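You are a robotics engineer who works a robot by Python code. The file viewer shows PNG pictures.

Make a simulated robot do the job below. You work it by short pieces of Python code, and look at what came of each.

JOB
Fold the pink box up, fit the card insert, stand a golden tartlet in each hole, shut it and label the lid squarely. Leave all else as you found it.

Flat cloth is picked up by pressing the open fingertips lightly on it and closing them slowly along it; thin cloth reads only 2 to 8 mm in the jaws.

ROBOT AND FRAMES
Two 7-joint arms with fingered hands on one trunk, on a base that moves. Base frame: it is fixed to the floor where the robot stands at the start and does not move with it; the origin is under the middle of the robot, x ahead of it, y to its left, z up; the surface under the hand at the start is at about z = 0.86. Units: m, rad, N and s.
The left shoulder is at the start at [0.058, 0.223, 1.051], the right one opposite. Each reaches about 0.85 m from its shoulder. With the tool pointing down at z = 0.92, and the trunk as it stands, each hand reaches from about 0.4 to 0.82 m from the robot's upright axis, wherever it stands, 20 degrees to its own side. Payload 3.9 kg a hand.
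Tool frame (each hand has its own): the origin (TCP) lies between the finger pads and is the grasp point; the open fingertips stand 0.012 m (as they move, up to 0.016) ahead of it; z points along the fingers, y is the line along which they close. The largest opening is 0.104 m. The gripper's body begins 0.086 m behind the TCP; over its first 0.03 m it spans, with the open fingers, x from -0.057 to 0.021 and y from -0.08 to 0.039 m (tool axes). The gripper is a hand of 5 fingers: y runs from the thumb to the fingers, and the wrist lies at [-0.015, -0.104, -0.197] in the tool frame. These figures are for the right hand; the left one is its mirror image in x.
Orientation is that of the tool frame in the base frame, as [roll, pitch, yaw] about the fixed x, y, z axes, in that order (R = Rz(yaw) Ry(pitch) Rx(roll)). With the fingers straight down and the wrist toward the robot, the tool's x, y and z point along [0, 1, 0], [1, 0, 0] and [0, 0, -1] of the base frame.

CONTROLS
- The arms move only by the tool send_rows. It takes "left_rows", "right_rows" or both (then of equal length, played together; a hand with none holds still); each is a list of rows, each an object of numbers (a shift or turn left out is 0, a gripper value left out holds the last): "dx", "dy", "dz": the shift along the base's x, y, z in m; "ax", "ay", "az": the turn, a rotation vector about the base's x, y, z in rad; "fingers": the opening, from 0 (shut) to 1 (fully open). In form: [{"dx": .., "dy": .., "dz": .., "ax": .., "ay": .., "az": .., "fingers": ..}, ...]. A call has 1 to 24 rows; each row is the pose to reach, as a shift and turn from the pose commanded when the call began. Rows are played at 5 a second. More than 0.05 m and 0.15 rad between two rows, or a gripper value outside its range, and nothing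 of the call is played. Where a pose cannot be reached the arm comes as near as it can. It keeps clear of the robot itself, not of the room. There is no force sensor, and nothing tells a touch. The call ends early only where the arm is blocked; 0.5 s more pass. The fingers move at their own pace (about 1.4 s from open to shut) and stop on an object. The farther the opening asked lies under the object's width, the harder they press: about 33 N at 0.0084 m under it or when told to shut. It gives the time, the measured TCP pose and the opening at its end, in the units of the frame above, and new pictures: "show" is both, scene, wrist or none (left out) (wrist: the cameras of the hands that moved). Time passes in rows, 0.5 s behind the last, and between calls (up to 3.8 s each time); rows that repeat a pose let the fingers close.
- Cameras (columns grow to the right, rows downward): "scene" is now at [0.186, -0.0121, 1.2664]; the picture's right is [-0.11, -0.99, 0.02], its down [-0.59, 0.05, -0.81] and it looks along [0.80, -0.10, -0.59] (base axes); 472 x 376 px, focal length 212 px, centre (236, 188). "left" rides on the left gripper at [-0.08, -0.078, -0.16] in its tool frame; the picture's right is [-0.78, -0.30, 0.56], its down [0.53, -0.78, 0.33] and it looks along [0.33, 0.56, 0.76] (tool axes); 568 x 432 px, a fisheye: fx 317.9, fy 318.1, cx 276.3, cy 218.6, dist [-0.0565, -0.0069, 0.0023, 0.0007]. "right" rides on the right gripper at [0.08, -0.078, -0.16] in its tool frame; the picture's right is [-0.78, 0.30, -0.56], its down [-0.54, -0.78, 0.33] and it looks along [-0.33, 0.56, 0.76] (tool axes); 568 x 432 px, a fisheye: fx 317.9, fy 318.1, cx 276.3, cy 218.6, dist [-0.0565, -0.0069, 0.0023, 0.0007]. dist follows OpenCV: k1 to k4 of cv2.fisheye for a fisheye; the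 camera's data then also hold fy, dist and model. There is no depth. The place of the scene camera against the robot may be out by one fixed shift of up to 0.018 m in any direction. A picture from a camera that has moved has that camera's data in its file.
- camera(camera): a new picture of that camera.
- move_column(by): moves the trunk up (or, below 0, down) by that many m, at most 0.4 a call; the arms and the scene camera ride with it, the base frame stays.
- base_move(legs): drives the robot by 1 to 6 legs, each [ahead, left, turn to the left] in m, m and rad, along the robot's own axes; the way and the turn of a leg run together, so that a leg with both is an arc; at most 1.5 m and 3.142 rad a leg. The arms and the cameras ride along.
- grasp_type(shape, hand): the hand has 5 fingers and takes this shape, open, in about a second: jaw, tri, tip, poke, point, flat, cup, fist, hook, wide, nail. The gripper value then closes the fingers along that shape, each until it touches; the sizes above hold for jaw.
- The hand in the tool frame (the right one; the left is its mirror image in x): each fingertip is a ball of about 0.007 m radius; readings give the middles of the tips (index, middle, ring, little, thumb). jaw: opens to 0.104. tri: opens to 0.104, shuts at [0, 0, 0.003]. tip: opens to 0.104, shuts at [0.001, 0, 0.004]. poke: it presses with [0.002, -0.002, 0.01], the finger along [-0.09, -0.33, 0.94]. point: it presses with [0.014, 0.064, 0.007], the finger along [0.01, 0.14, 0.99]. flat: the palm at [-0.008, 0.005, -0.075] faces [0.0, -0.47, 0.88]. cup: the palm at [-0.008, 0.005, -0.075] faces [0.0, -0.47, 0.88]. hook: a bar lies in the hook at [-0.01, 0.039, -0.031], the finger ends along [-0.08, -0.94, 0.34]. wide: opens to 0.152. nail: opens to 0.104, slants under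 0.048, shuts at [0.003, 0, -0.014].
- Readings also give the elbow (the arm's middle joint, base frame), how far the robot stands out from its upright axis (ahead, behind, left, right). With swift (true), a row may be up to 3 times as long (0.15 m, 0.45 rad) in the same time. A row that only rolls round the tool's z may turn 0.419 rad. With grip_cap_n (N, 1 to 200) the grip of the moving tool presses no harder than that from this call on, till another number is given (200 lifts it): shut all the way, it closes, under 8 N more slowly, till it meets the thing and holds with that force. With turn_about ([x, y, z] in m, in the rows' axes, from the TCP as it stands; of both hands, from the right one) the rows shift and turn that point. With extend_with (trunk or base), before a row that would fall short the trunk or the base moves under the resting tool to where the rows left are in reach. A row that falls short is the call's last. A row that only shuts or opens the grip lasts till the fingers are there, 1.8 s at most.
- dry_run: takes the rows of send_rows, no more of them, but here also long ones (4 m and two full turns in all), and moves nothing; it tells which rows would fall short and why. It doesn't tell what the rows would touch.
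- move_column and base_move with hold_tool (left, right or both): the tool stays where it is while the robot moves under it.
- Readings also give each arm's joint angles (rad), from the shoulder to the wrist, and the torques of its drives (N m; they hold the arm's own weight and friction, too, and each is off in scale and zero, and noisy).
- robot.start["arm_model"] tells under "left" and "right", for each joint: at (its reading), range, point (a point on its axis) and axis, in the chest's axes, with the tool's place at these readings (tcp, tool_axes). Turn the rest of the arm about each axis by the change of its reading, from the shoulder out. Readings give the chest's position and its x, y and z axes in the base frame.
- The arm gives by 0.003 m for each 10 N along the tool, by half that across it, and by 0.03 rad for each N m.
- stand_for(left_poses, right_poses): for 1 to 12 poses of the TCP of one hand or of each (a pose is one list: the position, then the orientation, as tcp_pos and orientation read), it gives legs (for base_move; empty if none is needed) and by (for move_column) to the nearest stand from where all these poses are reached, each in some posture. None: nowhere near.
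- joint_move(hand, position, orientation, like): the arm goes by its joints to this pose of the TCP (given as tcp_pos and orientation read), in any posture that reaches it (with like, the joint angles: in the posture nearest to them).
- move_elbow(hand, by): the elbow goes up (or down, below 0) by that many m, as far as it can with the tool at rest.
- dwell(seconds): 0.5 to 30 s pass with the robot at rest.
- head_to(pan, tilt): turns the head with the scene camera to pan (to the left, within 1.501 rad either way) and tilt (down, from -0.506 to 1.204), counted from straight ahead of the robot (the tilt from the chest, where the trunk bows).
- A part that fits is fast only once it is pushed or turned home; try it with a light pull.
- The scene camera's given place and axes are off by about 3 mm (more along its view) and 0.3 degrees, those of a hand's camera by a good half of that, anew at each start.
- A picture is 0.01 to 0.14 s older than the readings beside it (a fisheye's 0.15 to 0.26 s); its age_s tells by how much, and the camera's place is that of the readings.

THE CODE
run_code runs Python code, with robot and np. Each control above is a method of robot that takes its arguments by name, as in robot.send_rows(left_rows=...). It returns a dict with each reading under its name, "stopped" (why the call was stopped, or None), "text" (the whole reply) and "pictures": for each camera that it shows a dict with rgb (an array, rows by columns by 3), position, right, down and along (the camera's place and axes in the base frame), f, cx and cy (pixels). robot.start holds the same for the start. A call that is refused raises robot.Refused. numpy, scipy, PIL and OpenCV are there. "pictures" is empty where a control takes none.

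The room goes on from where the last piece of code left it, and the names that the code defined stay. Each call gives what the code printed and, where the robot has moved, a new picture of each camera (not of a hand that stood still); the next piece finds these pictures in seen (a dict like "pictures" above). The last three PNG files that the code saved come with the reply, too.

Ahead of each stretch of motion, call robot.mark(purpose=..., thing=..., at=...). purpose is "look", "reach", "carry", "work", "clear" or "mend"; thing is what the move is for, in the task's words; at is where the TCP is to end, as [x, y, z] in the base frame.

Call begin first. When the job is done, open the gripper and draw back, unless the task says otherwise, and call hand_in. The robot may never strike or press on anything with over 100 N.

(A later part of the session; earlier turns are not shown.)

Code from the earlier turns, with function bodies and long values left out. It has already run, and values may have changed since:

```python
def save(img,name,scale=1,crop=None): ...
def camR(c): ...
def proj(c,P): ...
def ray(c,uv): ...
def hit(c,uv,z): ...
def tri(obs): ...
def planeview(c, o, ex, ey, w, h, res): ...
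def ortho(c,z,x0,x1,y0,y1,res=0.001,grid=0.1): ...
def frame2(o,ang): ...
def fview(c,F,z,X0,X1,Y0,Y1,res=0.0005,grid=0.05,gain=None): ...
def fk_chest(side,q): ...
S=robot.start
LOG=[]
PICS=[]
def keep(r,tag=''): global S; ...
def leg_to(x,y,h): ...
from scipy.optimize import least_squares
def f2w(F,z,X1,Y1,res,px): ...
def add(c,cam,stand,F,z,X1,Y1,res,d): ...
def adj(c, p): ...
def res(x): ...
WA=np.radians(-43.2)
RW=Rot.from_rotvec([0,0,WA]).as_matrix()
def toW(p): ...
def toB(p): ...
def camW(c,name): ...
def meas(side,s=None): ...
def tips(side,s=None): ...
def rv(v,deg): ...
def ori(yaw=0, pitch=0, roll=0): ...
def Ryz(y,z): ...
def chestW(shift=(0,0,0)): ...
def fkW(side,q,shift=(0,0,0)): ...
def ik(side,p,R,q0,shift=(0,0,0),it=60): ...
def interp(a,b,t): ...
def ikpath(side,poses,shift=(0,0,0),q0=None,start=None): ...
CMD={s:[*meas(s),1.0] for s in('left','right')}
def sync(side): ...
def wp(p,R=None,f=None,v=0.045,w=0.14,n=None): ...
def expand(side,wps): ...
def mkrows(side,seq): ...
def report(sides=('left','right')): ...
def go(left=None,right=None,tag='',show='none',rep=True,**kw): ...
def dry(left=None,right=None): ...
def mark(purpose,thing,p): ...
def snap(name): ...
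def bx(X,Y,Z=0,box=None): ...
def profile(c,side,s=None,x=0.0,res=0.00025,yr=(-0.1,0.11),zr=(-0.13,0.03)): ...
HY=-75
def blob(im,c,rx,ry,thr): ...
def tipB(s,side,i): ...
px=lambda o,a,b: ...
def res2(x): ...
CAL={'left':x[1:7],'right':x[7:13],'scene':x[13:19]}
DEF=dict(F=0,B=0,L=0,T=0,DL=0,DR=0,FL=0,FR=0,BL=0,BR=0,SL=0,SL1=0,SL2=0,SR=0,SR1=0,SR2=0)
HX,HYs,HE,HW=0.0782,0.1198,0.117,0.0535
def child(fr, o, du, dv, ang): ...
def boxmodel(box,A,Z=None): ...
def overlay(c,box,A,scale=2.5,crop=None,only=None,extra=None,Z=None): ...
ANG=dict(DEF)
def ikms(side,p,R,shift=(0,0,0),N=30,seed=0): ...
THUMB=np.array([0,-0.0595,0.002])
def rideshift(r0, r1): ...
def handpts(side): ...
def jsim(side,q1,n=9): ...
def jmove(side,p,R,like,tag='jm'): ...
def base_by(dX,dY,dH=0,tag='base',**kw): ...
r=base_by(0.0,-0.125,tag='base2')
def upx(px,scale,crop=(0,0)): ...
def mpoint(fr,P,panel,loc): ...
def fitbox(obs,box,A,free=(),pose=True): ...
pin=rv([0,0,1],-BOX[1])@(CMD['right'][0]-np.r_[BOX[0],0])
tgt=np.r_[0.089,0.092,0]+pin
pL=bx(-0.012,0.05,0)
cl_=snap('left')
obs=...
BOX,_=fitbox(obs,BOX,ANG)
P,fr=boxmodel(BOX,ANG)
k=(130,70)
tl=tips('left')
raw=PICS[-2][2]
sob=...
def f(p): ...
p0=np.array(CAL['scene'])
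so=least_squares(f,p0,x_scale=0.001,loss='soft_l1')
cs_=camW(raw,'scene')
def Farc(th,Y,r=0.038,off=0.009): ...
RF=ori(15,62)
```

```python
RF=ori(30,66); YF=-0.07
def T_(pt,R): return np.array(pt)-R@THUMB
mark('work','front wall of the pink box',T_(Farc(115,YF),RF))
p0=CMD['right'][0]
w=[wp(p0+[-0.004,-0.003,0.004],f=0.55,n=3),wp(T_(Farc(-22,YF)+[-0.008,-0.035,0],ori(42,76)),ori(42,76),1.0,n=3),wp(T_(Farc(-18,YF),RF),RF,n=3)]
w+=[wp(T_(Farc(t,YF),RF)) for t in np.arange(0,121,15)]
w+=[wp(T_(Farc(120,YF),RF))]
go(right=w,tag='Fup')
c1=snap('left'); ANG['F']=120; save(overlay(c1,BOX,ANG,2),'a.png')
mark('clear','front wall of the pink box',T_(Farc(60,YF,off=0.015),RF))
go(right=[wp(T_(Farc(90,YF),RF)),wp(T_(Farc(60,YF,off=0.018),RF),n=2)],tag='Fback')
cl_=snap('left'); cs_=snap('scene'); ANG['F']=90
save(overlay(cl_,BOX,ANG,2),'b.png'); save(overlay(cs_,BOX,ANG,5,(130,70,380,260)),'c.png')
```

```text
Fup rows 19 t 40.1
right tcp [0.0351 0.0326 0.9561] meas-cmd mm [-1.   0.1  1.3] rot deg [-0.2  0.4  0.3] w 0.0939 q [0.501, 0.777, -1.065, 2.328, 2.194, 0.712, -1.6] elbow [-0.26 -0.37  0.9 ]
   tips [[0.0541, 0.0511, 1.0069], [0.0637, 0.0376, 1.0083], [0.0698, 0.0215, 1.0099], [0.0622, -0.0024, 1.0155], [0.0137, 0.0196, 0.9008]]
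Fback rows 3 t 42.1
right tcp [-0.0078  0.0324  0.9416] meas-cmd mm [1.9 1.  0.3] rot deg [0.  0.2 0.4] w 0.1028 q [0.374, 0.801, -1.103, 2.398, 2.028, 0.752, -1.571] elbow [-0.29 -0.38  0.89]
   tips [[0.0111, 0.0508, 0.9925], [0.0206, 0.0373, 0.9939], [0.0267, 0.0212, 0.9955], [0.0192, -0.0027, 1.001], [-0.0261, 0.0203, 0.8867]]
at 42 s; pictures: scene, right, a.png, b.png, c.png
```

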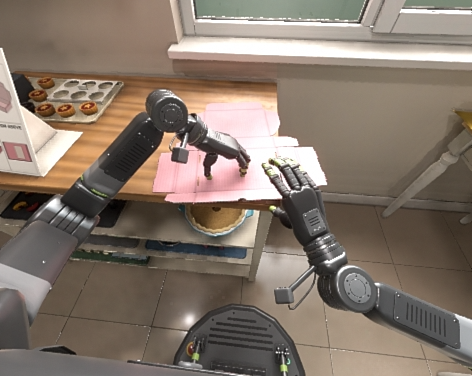

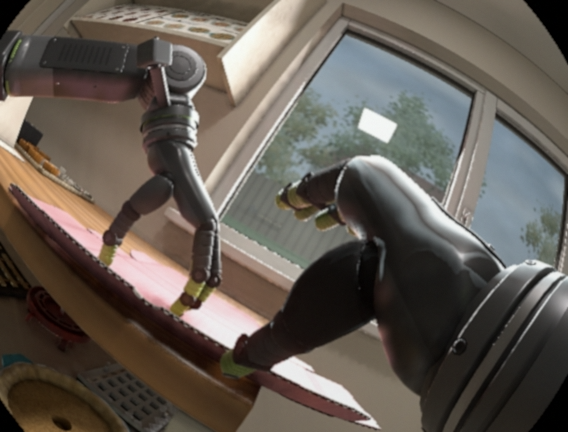

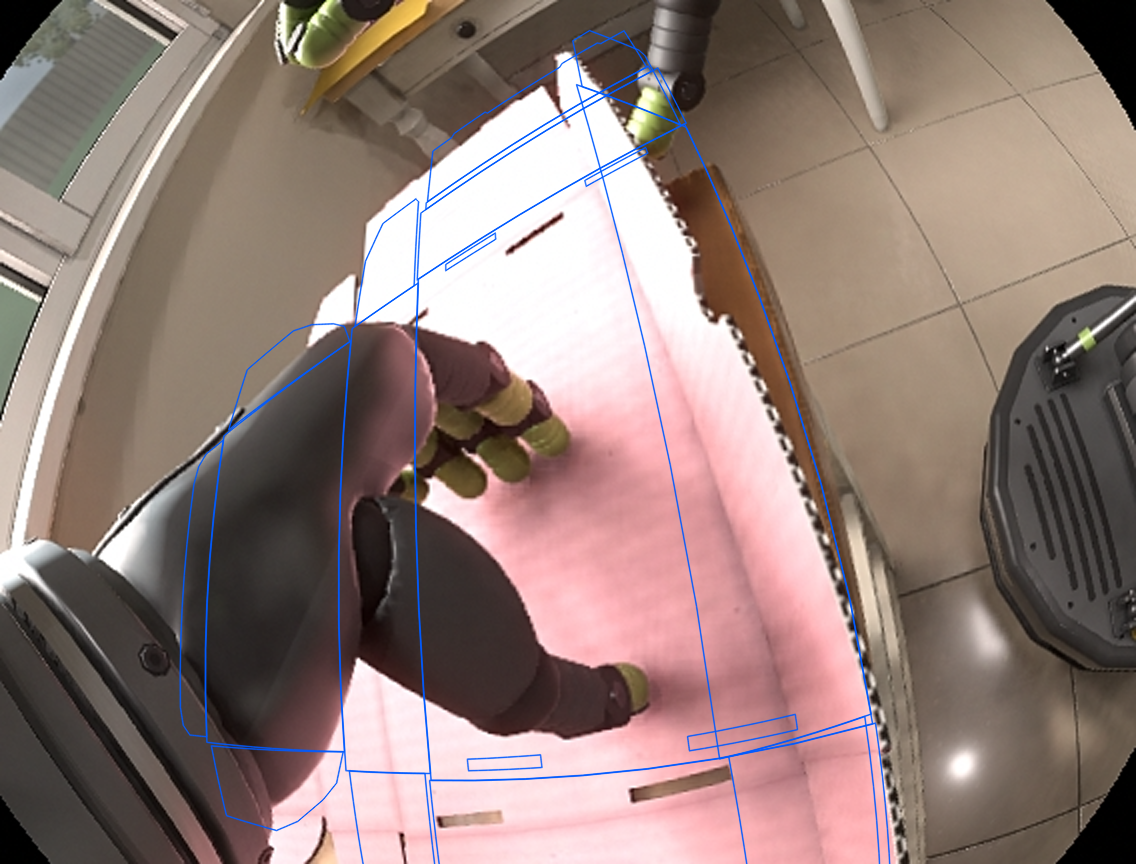

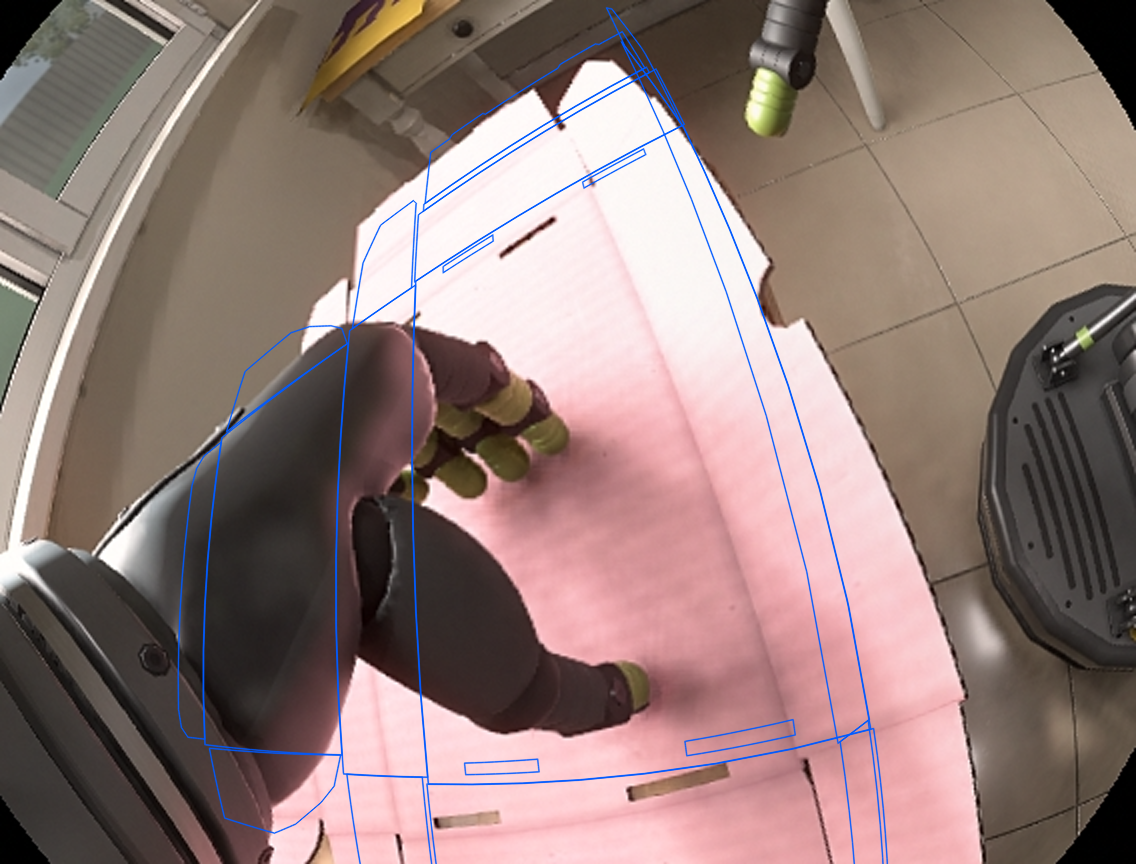

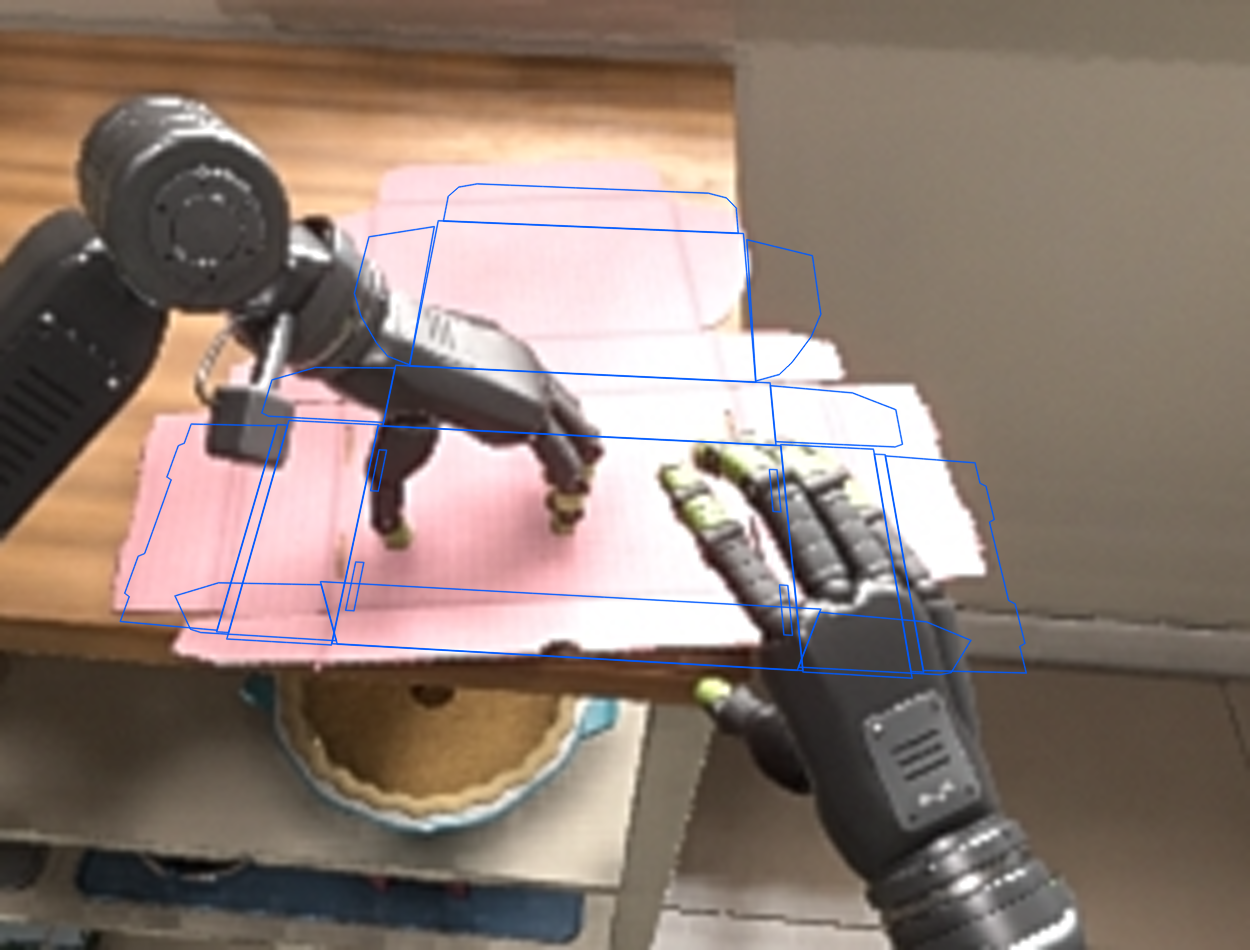

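```python
o1=[(c1,'slot2',None,upx((680,784),2)),(c1,'slot0',None,upx((470,819),2)),(c1,'slot3',None,upx((535,233),2)),(c1,'F',(HW,0.012),upx((722,316),2)),(c1,'FR',2,upx((558,55),2))]
b1,a1=fitbox(o1,BOX,dict(DEF,F=70),free=['F','FR'])
o2=[(cl_,'slot2',None,upx((677,783),2)),(cl_,'slot0',None,upx((467,820),2)),(cl_,'slot3',None,upx((528,237),2)),(cl_,'F',2,upx((964,700),2)),(cl_,'F',(HW,0.012),upx((803,320),2)),(cs_,'F',2,upx((318,667),5,(130,70))),(cs_,'SL2',1,upx((110,610),5,(130,70))),(cs_,'SR2',1,upx((985,574),5,(130,70)))]
BOX,ANG=fitbox(o2,BOX,dict(DEF,F=40),free=['F'])
save(overlay(c1,b1,a1,2),'a.png'); save(overlay(cl_,BOX,ANG,2),'b.png')
for t,l in LOG[-8:]:
    print(t,l['t'],l['left_joint torques'],l['right_joint torques'],l['right_fingertips'][4],l['left_fingertips'][0],l['left_fingertips'][4], meas('left',l)[0])
```

```text
fit [array([0.1137, 0.1112]), np.float64(7.640457142270819)] {'F': 60.3, 'FR': 2.9} res [ 0.4  1.9  0.6  0.6 23.3]
fit [array([0.1153, 0.1105]), np.float64(8.160611862003172)] {'F': 29.5} res [1.5 2.6 0.8 0.8 1.5 1.8 0.2 0.3]
preEar 25.1 [15.32, 0.78, 5.62, 3.53, 0.17, 0.68, 0.0] [6.48, 2.25, 2.85, 4.54, -0.39, 0.87, 0.06] [-0.0002, -0.0326, 0.0029] [-0.0052, 0.0432, 0.0041] [-0.0012, -0.0442, 0.0036] [0.0746 0.2021 0.9207]
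pinchEar 27.8 [15.17, 0.83, 5.4, 3.4, 0.16, 0.68, 0.01] [7.89, 0.44, 3.32, 5.17, -0.18, 0.7, 0.14] [0.0004, -0.0074, 0.003] [-0.0052, 0.0432, 0.0041] [-0.0012, -0.0442, 0.0036] [0.0748 0.2023 0.9206]
drag2 31.4 [15.06, 0.72, 5.54, 3.53, 0.15, 0.7, -0.04] [9.16, 6.88, 5.1, 2.34, 0.48, 0.72, 0.1] [0.0004, -0.0053, 0.0031] [-0.0052, 0.0432, 0.0041] [-0.0012, -0.0442, 0.0036] [0.0738 0.201  0.9196]
base2 33.2 [15.54, 0.88, 5.74, 3.37, 0.14, 0.65, -0.03] [9.83, 7.61, 4.89, 2.23, 0.37, 0.86, 0.06] [0.0001, -0.0061, 0.0026] [-0.0052, 0.0432, 0.0041] [-0.0012, -0.0442, 0.0036] [0.0749 0.0749 0.9197]
square 34.3 [15.39, 0.99, 5.49, 3.54, 0.17, 0.72, -0.01] [9.37, 7.47, 5.38, 2.45, 0.45, 0.91, 0.01] [-0.0002, -0.0062, 0.0032] [-0.0052, 0.0432, 0.0041] [-0.0012, -0.0442, 0.0036] [0.0744 0.0758 0.9209]
Lhold 35.9 [11.34, 2.76, 3.73, 2.6, -0.06, 0.06, -0.09] [9.99, 7.51, 5.2, 2.38, 0.49, 1.29, 0.11] [-0.0002, -0.0062, 0.0032] [-0.0052, 0.0432, 0.0041] [0.0, -0.0441, 0.0036] [0.0777 0.1427 0.8742]
Fup 40.1 [9.65, 2.6, 2.11, 2.79, 0.44, -0.36, 0.01] [11.42, 1.48, 6.38, 4.98, -1.3, -0.14, 0.16] [-0.0006, -0.0607, 0.0001] [-0.0052, 0.0432, 0.0041] [-0.0009, -0.0454, 0.0028] [0.0773 0.1428 0.8757]
Fback 42.1 [10.73, 3.24, 3.56, 3.02, 0.24, -0.11, -0.06] [7.22, 4.71, 3.92, 4.3, -0.82, -0.16, 0.13] [-0.0013, -0.0591, 0.0025] [-0.0069, 0.0437, 0.0042] [-0.0009, -0.0454, 0.0028] [0.0759 0.1441 0.8743]
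at 42 s; pictures: a.png, b.png
```

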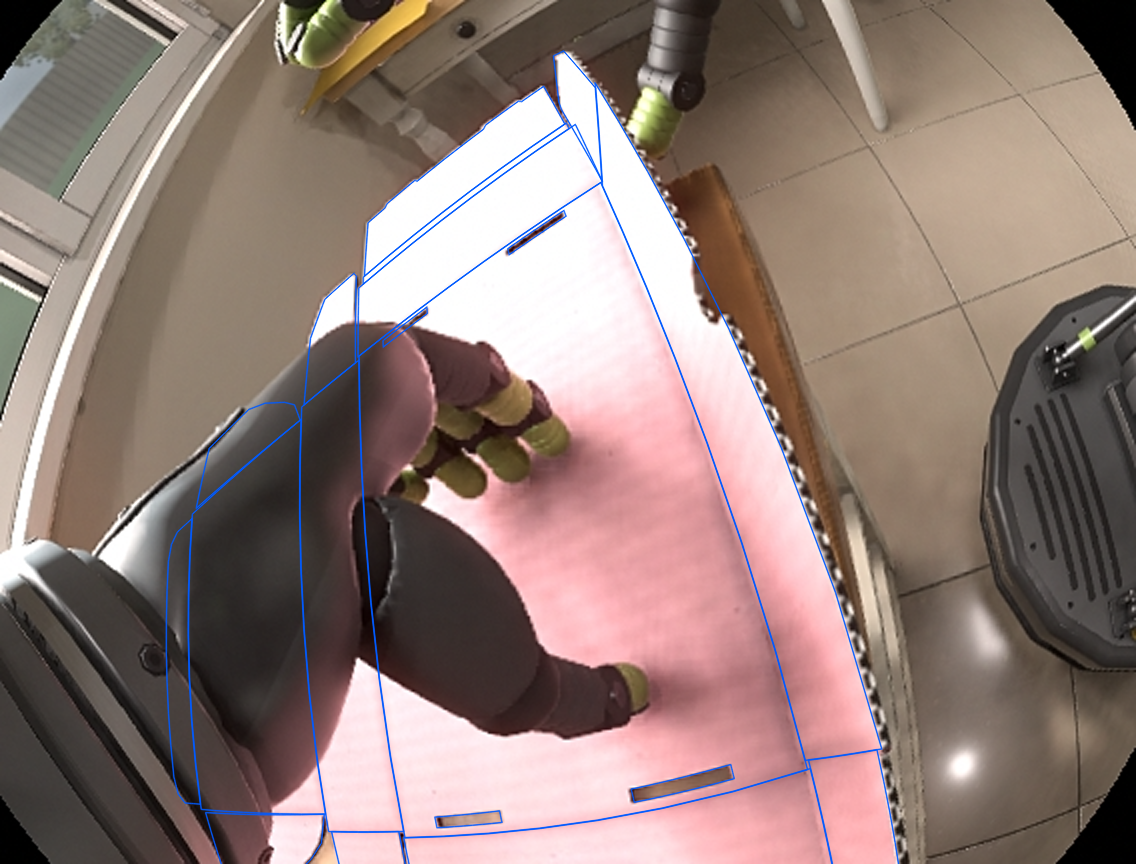

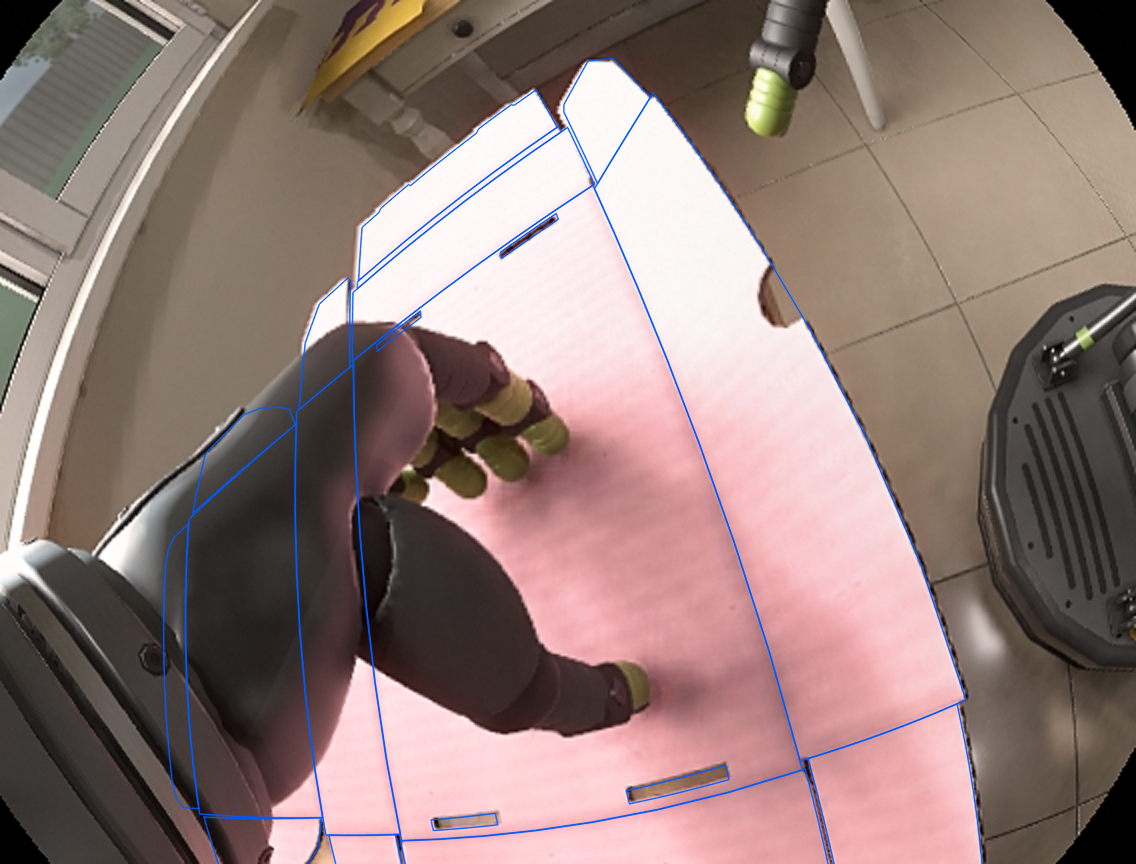

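```python
pL=bx(0.0,0.025,0); pL[2]=0.874; RL=ori(-82+BOX[1])
mark('mend','pink box',pL)
pc=meas('left')[0]
go(left=[wp(pc+[0,0,0.012],n=2),wp(pL+[0,0,0.012],RL,1.0,n=3),wp(pL,v=0.006),wp(pL-[0,0,0.012],v=0.004)],tag='Lhold2')
print(S['left_joint torques'],S['left_fingertips'])
cl_=snap('left'); save(overlay(cl_,BOX,ANG,2),'a.png')
```

```text
Lhold2 rows 10 t 44.6
left tcp [0.1103 0.1361 0.8723] meas-cmd mm [-1.4  0.9 10.3] rot deg [-1.2 -0.9 -0.1] w 0.0971 q [0.967, 0.443, -0.698, 1.62, 1.236, -1.443, -0.499] elbow [-0.12  0.42  0.94]
   tips [[0.1204, 0.0799, 0.8705], [0.1376, 0.0833, 0.8721], [0.1526, 0.0856, 0.8742], [0.167, 0.0937, 0.8932], [0.0944, 0.1939, 0.8693]]
[8.19, 2.13, 0.69, 1.84, -0.4, -0.47, -0.06] [[-0.0059, 0.0568, 0.0031], [0.0116, 0.0583, 0.0018], [0.0266, 0.0603, -0.0002], [0.0429, 0.057, -0.0191], [0.0007, -0.06, 0.0015]]
at 45 s; pictures: scene, left, a.png
```

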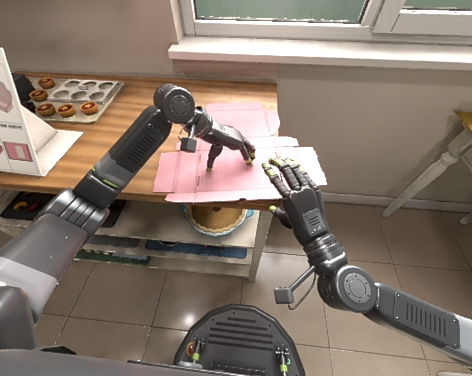

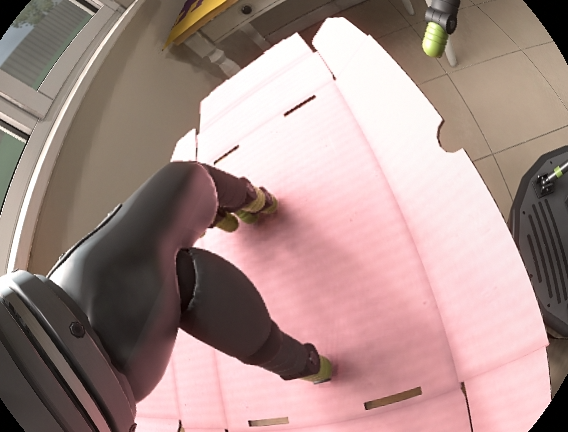

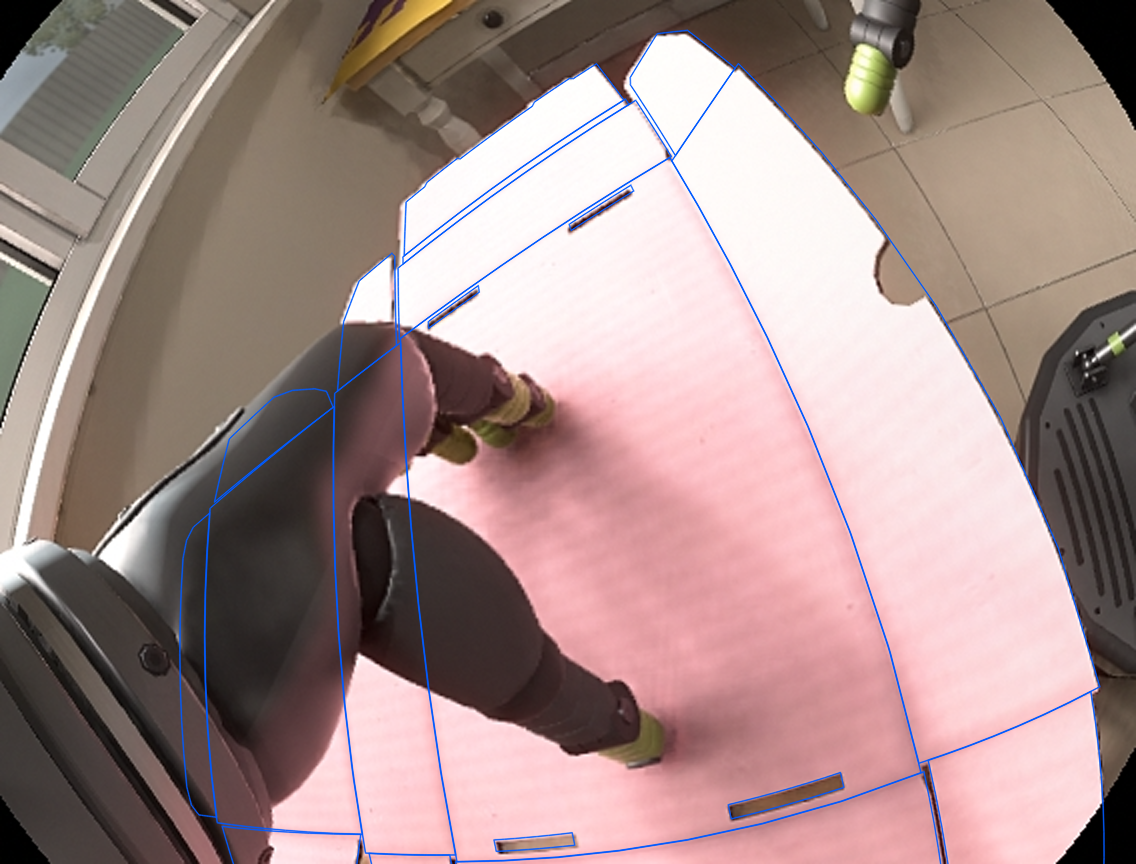

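```python
RF=ori(28,66); YF=-0.04
mark('work','front wall of the pink box',T_(Farc(124,YF,r=0.041),RF))
wl=[wp(CMD['left'][0]-[0,0,0.007],rv([1,0.6,0],2.0)@CMD['left'][1],n=3)]
w=[wp(T_(Farc(25,YF-0.02,r=0.07,off=0.014),RF),RF,n=2),wp(T_(Farc(28,YF,r=0.041,off=0.011),RF),n=2)]
w+=[wp(T_(Farc(t,YF,r=0.041),RF)) for t in np.arange(40,125,12)]
w+=[wp(T_(Farc(124,YF,r=0.041),RF))]
go(left=wl,right=w,tag='Fup2')
print(S['left_joint torques'],S['right_joint torques'],S['right_fingertips'][4])
c1=snap('left'); ANG['F']=115; save(overlay(c1,BOX,ANG,2),'a.png'); cr_=snap('right'); save(overlay(cr_,BOX,ANG,2),'b.png')
```

```text
Fup2 rows 13 t 48.2
left tcp [0.1136 0.1357 0.872 ] meas-cmd mm [ 1.8  0.5 17. ] rot deg [-2.6 -2.2  0.3] w 0.0944 q [0.97, 0.44, -0.702, 1.611, 1.227, -1.44, -0.496] elbow [-0.12  0.42  0.94]
   tips [[0.1241, 0.0796, 0.87], [0.1433, 0.0799, 0.8702], [0.1562, 0.0855, 0.8738], [0.1705, 0.0936, 0.8929], [0.0975, 0.1916, 0.8694]]
right tcp [0.0753 0.0723 0.9609] meas-cmd mm [-3.3 -0.2  4.5] rot deg [-0.2  0.3  0.1] w 0.0978 q [0.609, 0.59, -1.089, 2.18, 2.286, 0.75, -1.712] elbow [-0.21 -0.33  0.88]
   tips [[0.095, 0.0901, 1.0117], [0.104, 0.0762, 1.0131], [0.1095, 0.0599, 1.0148], [0.101, 0.0363, 1.0203], [0.0572, 0.0637, 0.9095]]
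[2.79, 2.38, -4.78, -1.34, -1.08, -2.23, -0.13] [13.14, 1.26, 6.31, 3.07, -0.91, 0.24, -0.14] [0.0009, -0.0551, 0.003]
at 49 s; pictures: scene, right, a.png, b.png
```

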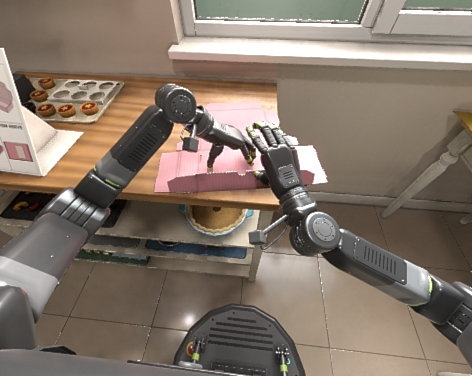

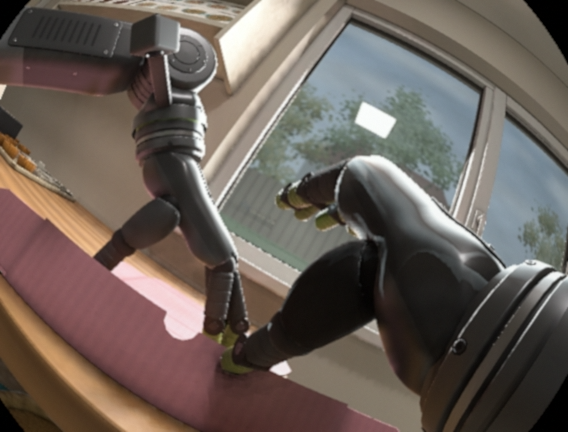

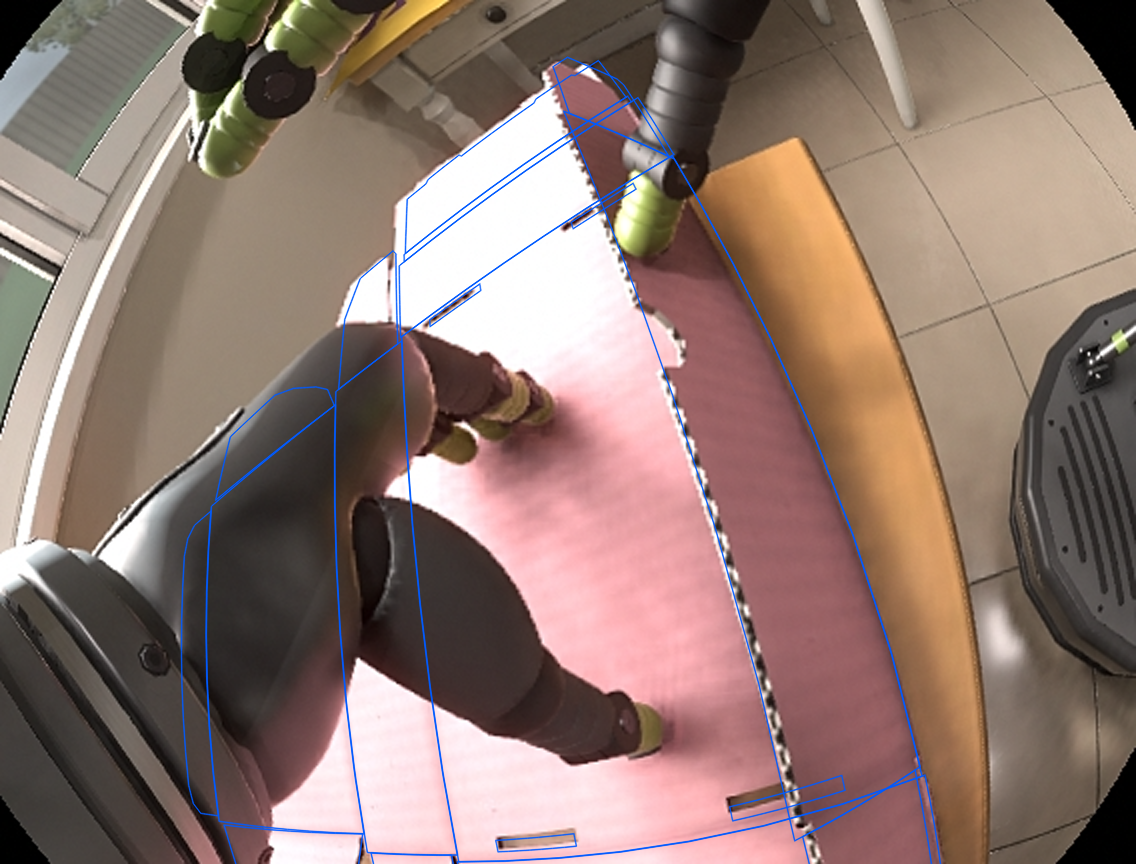

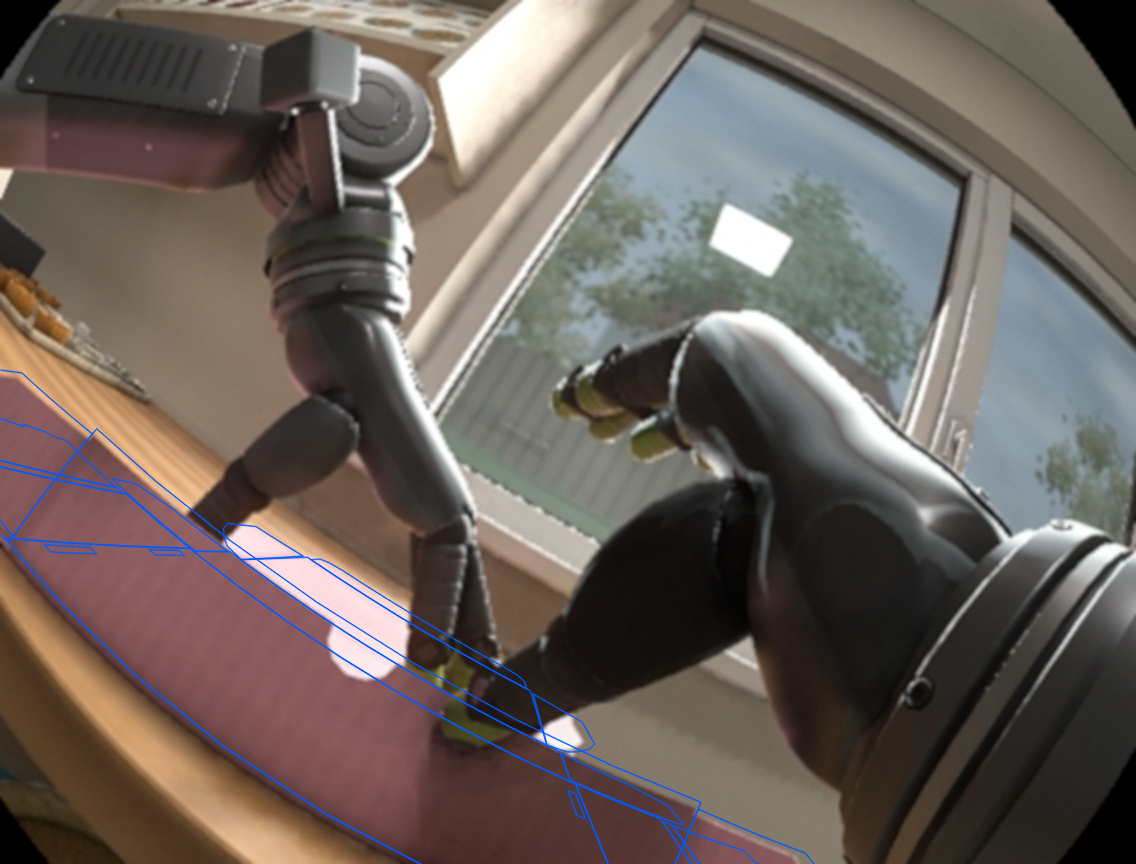

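```python
go(right=[wp(T_(Farc(136,YF,r=0.04),RF),n=2)],tag='Fup3')
c1=snap('left')
mark('reach','front right ear of the pink box',T_(bx(-HX-0.035,-0.14,0.03),RF))
go(right=[wp(T_(Farc(105,YF,r=0.041),RF),n=2),wp(T_(Farc(70,YF,r=0.041,off=0.014),RF),n=2),wp(T_(bx(-HX-0.04,-0.14,0.03),RF))],tag='Fback2')
cl_=snap('left'); cs_=snap('scene')
save(overlay(c1,BOX,dict(ANG,F=126),2),'a.png'); ANG['F']=90
save(overlay(cl_,BOX,ANG,2),'b.png'); save(overlay(cs_,BOX,ANG,5,(130,70,380,260)),'c.png')
```

```text
Fup3 rows 2 t 52.4
right tcp [0.0834 0.0743 0.9573] meas-cmd mm [-2.2  0.8  5.7] rot deg [0.1 0.3 0. ] w 0.099 q [0.613, 0.578, -1.082, 2.15, 2.271, 0.733, -1.693] elbow [-0.21 -0.32  0.88]
   tips [[0.1031, 0.0918, 1.0082], [0.1121, 0.0779, 1.0096], [0.1175, 0.0616, 1.0111], [0.109, 0.038, 1.0166], [0.0595, 0.061, 0.901]]
Fback2 rows 7 t 55.2
right tcp [ 0.0393 -0.0337  0.9467] meas-cmd mm [1.4 0.6 0.3] rot deg [-0.1 -0.1 -0. ] w 0.1021 q [0.382, 0.97, -0.946, 2.327, 2.014, 0.651, -1.321] elbow [-0.29 -0.42  0.94]
   tips [[0.0587, -0.0161, 0.9977], [0.0677, -0.03, 0.9992], [0.0731, -0.0463, 1.0008], [0.0646, -0.0699, 1.0063], [0.0202, -0.0434, 0.8921]]
at 56 s; pictures: scene, right, a.png, b.png, c.png
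```

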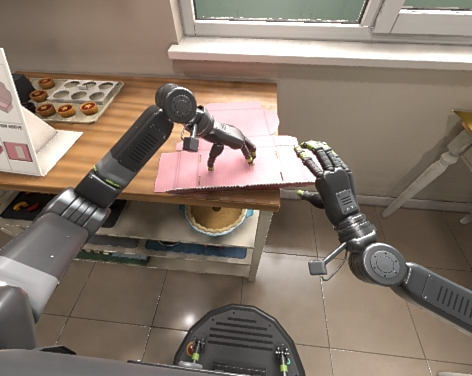

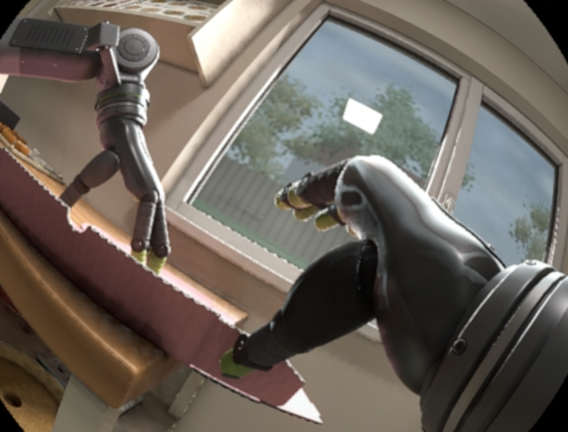

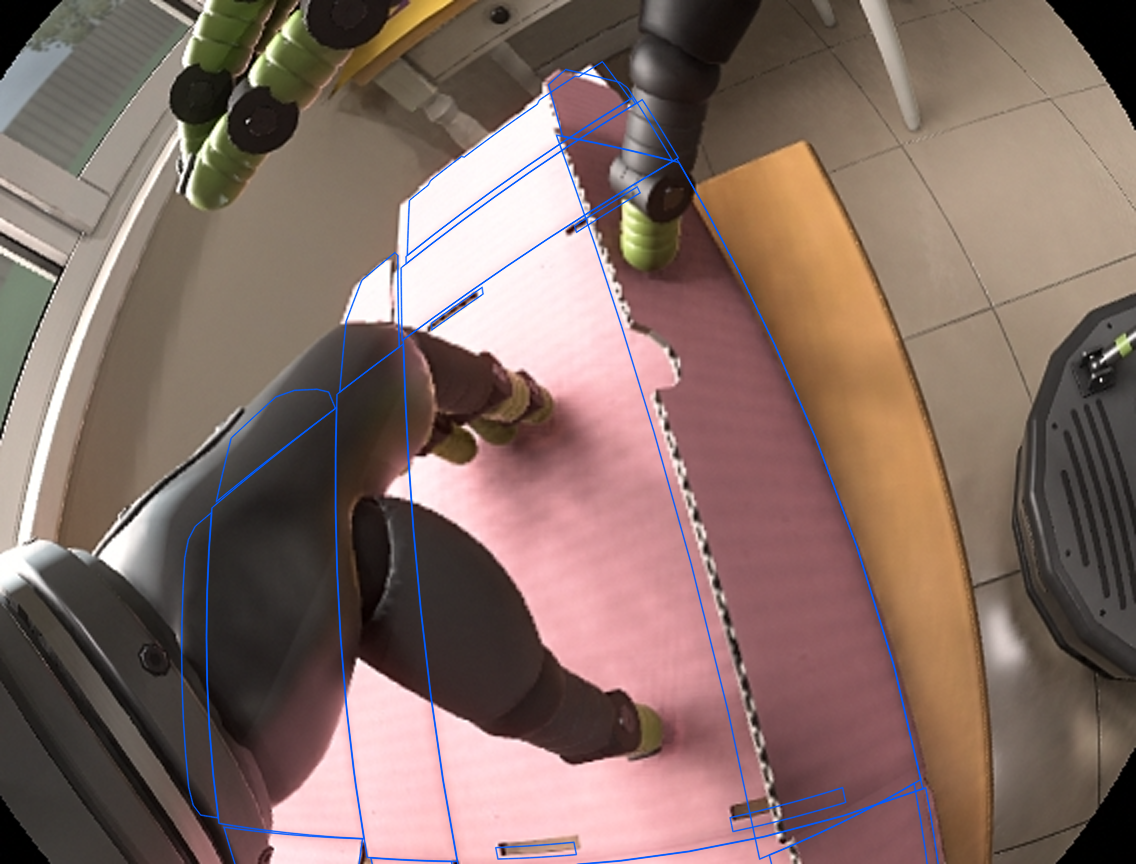

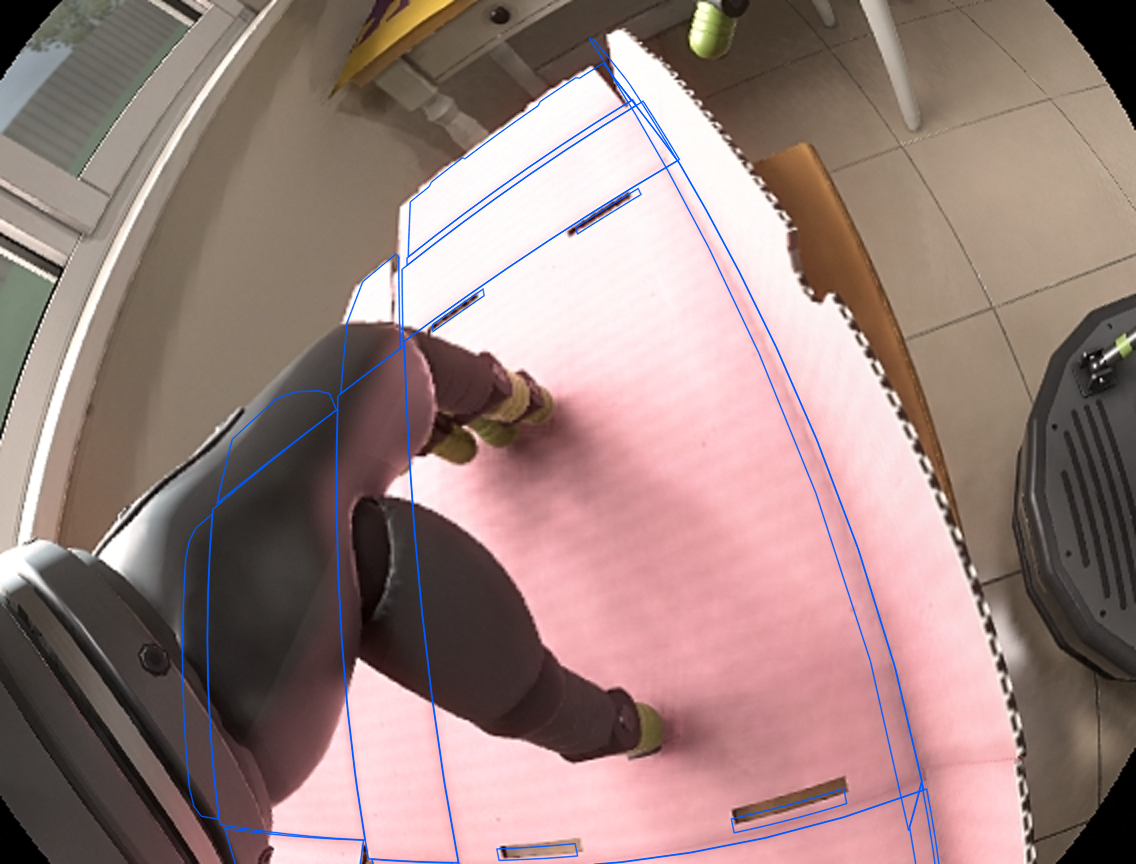

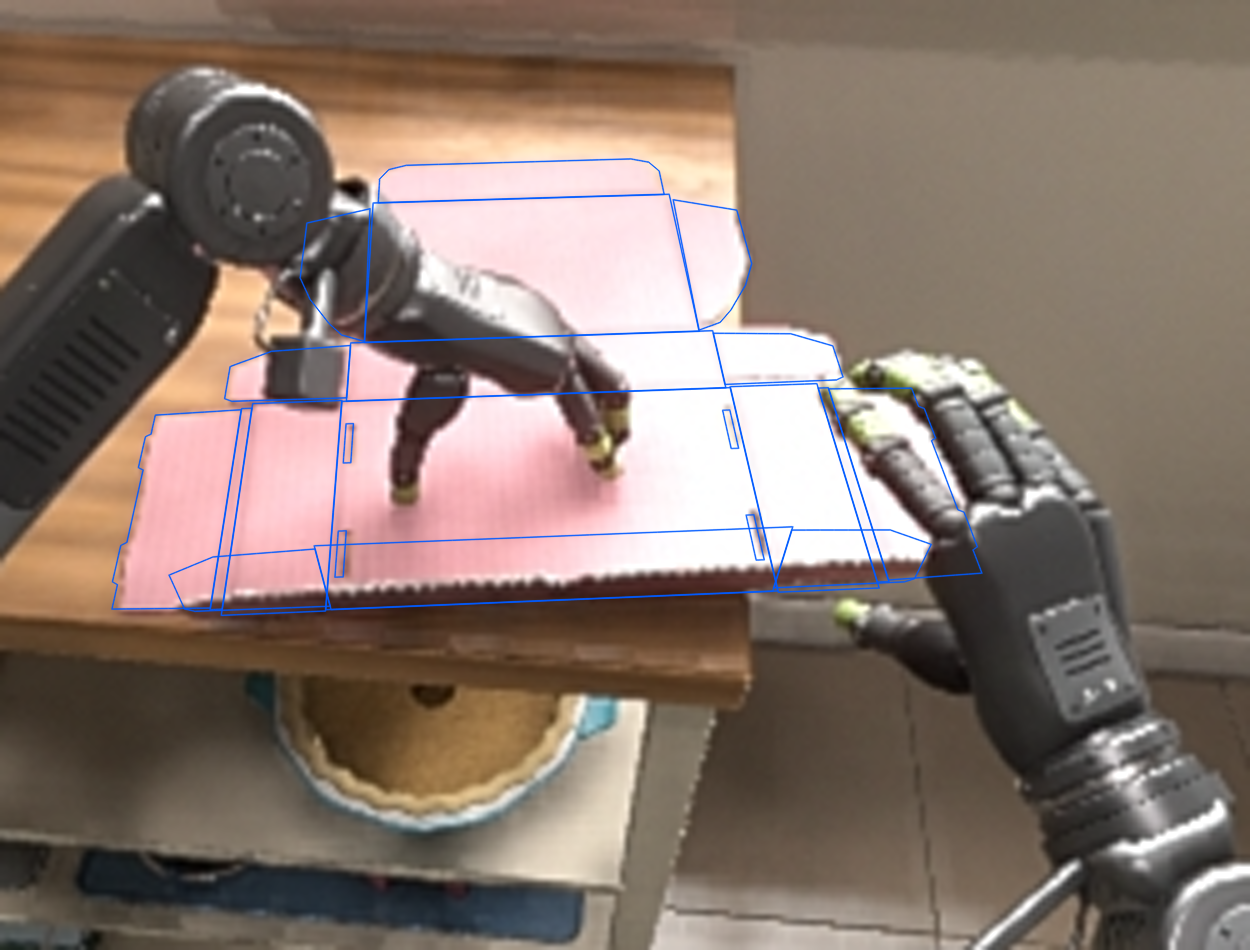

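```python
o2=[(cl_,'slot2',None,upx((790,801),2)),(cl_,'slot0',None,upx((541,849),2)),(cl_,'slot3',None,upx((601,213),2)),(cl_,'F',2,upx((1019,758),2)),(cl_,'F',(HW,0.012),upx((831,297),2))]
BOX,ANG=fitbox(o2,BOX,dict(DEF,F=62),free=['F'])
IDX=np.array([0.006,0.007,0.004])
def I_(pt,R): return np.array(pt)-R@IDX
YF=-0.088
def RFp(t): return ori(14,np.interp(t,[60,90,165],[68,62,14]))
mark('work','front wall of the pink box',I_(Farc(165,YF,r=0.041),RFp(165)))
w=[wp(I_(Farc(62,YF-0.02,r=0.045,off=0.055),RFp(60)),RFp(60),0.0,n=7),wp(I_(Farc(62,YF,r=0.041,off=0.012),RFp(60)),v=0.025)]
w+=[wp(I_(Farc(t,YF,r=0.041),RFp(t)),RFp(t)) for t in np.arange(72,145,12)]
ikpath('right',[(k['p'],k['R'] if k['R'] is not None else RFp(60)) for k in (w[0],w[1],w[-1])]+[(I_(Farc(165,YF,r=0.041),RFp(165)),RFp(165))])
go(right=w,tag='Fup4',grip_cap_n=30)
print(S['left_joint torques'],S['right_joint torques'],S['right_fingertips'])
c1=snap('left'); save(overlay(c1,BOX,dict(ANG,F=135),2),'a.png')
```

```text
fit [array([0.1163, 0.1089]), np.float64(9.239327117117128)] {'F': 66.6} res [0.8 1.6 1.3 0.8 3. ]
right err 0.000 margin 0.19 q [ 0.11  0.77 -1.07  2.23  1.6   0.97 -1.34] elbow [-0.35 -0.37  0.88] wrist [-0.23 -0.1   0.85]
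right err 0.000 margin 0.29 q [ 0.21  0.66 -1.04  2.19  1.74  0.91 -1.47] elbow [-0.32 -0.34  0.86] wrist [-0.19 -0.07  0.86]
right err 0.072 margin 0.00 q [ 0.33  0.14 -0.5   2.27  2.86  1.35 -2.81] elbow [-0.27 -0.19  0.81] wrist [-0.1  -0.05  1.02]
right err 0.078 margin 0.00 q [ 0.41 -0.09 -0.35  2.15  2.86  1.61 -3.  ] elbow [-0.24 -0.12  0.82] wrist [-0.06 -0.04  1.05]
Fup4 rows 16 t 62.6
right tcp [0.0714 0.0083 0.8978] meas-cmd mm [-3.   2.1  3.9] rot deg [ 0.1 -0.1  0.4] w 0.0 q [0.295, 0.058, -0.445, 2.278, -0.098, -1.346, 0.229] elbow [-0.28 -0.17  0.81]
   tips [[0.0753, 0.0169, 0.8959], [0.0787, 0.0001, 0.8968], [0.0814, -0.0184, 0.8984], [0.0819, -0.0332, 0.9108], [0.0737, 0.0082, 0.8998]]
[1.81, 4.52, -4.37, -1.7, -1.06, -3.42, -0.21] [8.91, -0.55, 1.49, 1.78, -0.36, 0.39, -0.12] [[0.0073, 0.0044, 0.0044], [-0.0098, 0.004, 0.0032], [-0.0283, 0.003, 0.0008], [-0.0428, 0.0059, -0.0117], [-0.0007, 0.0029, -0.0008]]
at 63 s; pictures: scene, right, a.png
```

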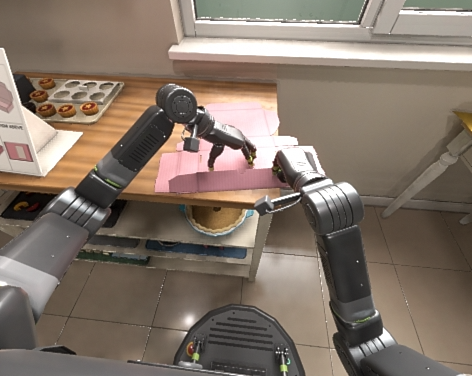

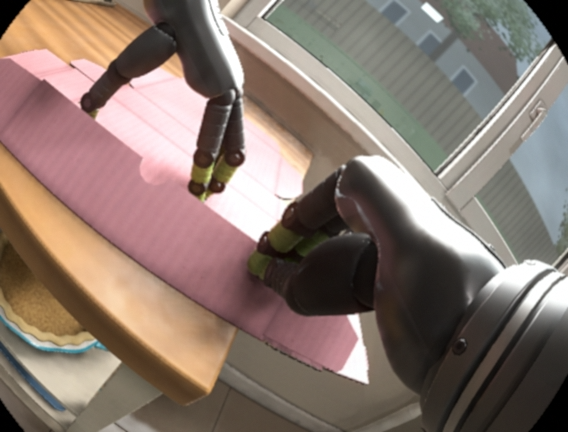

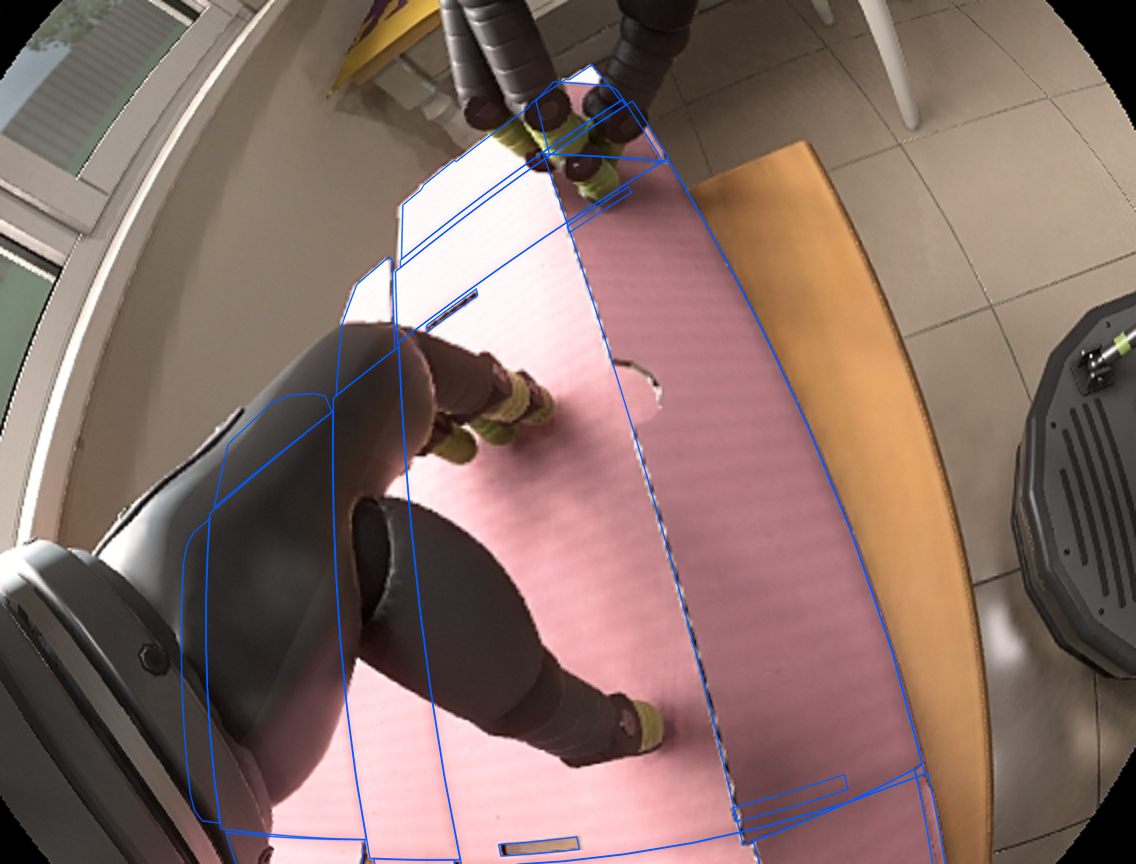

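```python
go(right=[wp(I_(Farc(t,YF,r=0.041),RFp(t)),RFp(t)) for t in (153,162,171)],tag='Fup5')
c1=snap('left'); save(overlay(c1,BOX,dict(ANG,F=160),2),'a.png')
mark('reach','front right ear of the pink box',I_(bx(-HX-0.03,-0.165,0.035),ori(45,45)))
w=[wp(I_(Farc(t,YF,r=0.043,off=o),ori(y,p)),ori(y,p)) for t,o,y,p in ((150,0.01,16,20),(125,0.011,20,26),(100,0.012,25,32),(80,0.016,30,38))]
w+=[wp(I_(bx(-HX-0.032,-0.165,0.035),ori(45,45)),ori(45,45),v=0.03)]
go(right=w,tag='Fback3')
cl_=snap('left'); cs_=snap('scene'); ANG['F']=88
save(overlay(cl_,BOX,ANG,2),'b.png'); save(overlay(cs_,BOX,ANG,5,(130,70,380,260)),'c.png')
```

```text
Fup5 rows 3 t 65.8
right tcp [0.0816 0.0105 0.8949] meas-cmd mm [-4.1  2.5 15.2] rot deg [ 0.3 -0.9 -0.1] w 0.0 q [0.534, 0.12, -0.508, 2.154, 0.061, -1.62, 0.358] elbow [-0.21 -0.18  0.84]
   tips [[0.0813, 0.0184, 0.892], [0.0868, 0.0009, 0.8935], [0.0901, -0.0154, 0.8963], [0.0945, -0.0304, 0.9076], [0.0846, 0.0091, 0.896]]
Fback3 rows 7 t 68.1
right tcp [ 0.0327 -0.0818  0.8963] meas-cmd mm [-0.1 -0.4  2.2] rot deg [ 0.1 -0.3 -0.1] w 0.0 q [0.194, 1.114, -0.506, 2.22, 0.923, -0.138, 0.061] elbow [-0.33 -0.44  0.97]
   tips [[0.0316, -0.0736, 0.8957], [0.0447, -0.0856, 0.897], [0.054, -0.1002, 0.8985], [0.0599, -0.115, 0.9088], [0.0363, -0.0809, 0.8991]]
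at 69 s; pictures: scene, right, a.png, b.png, c.png
```

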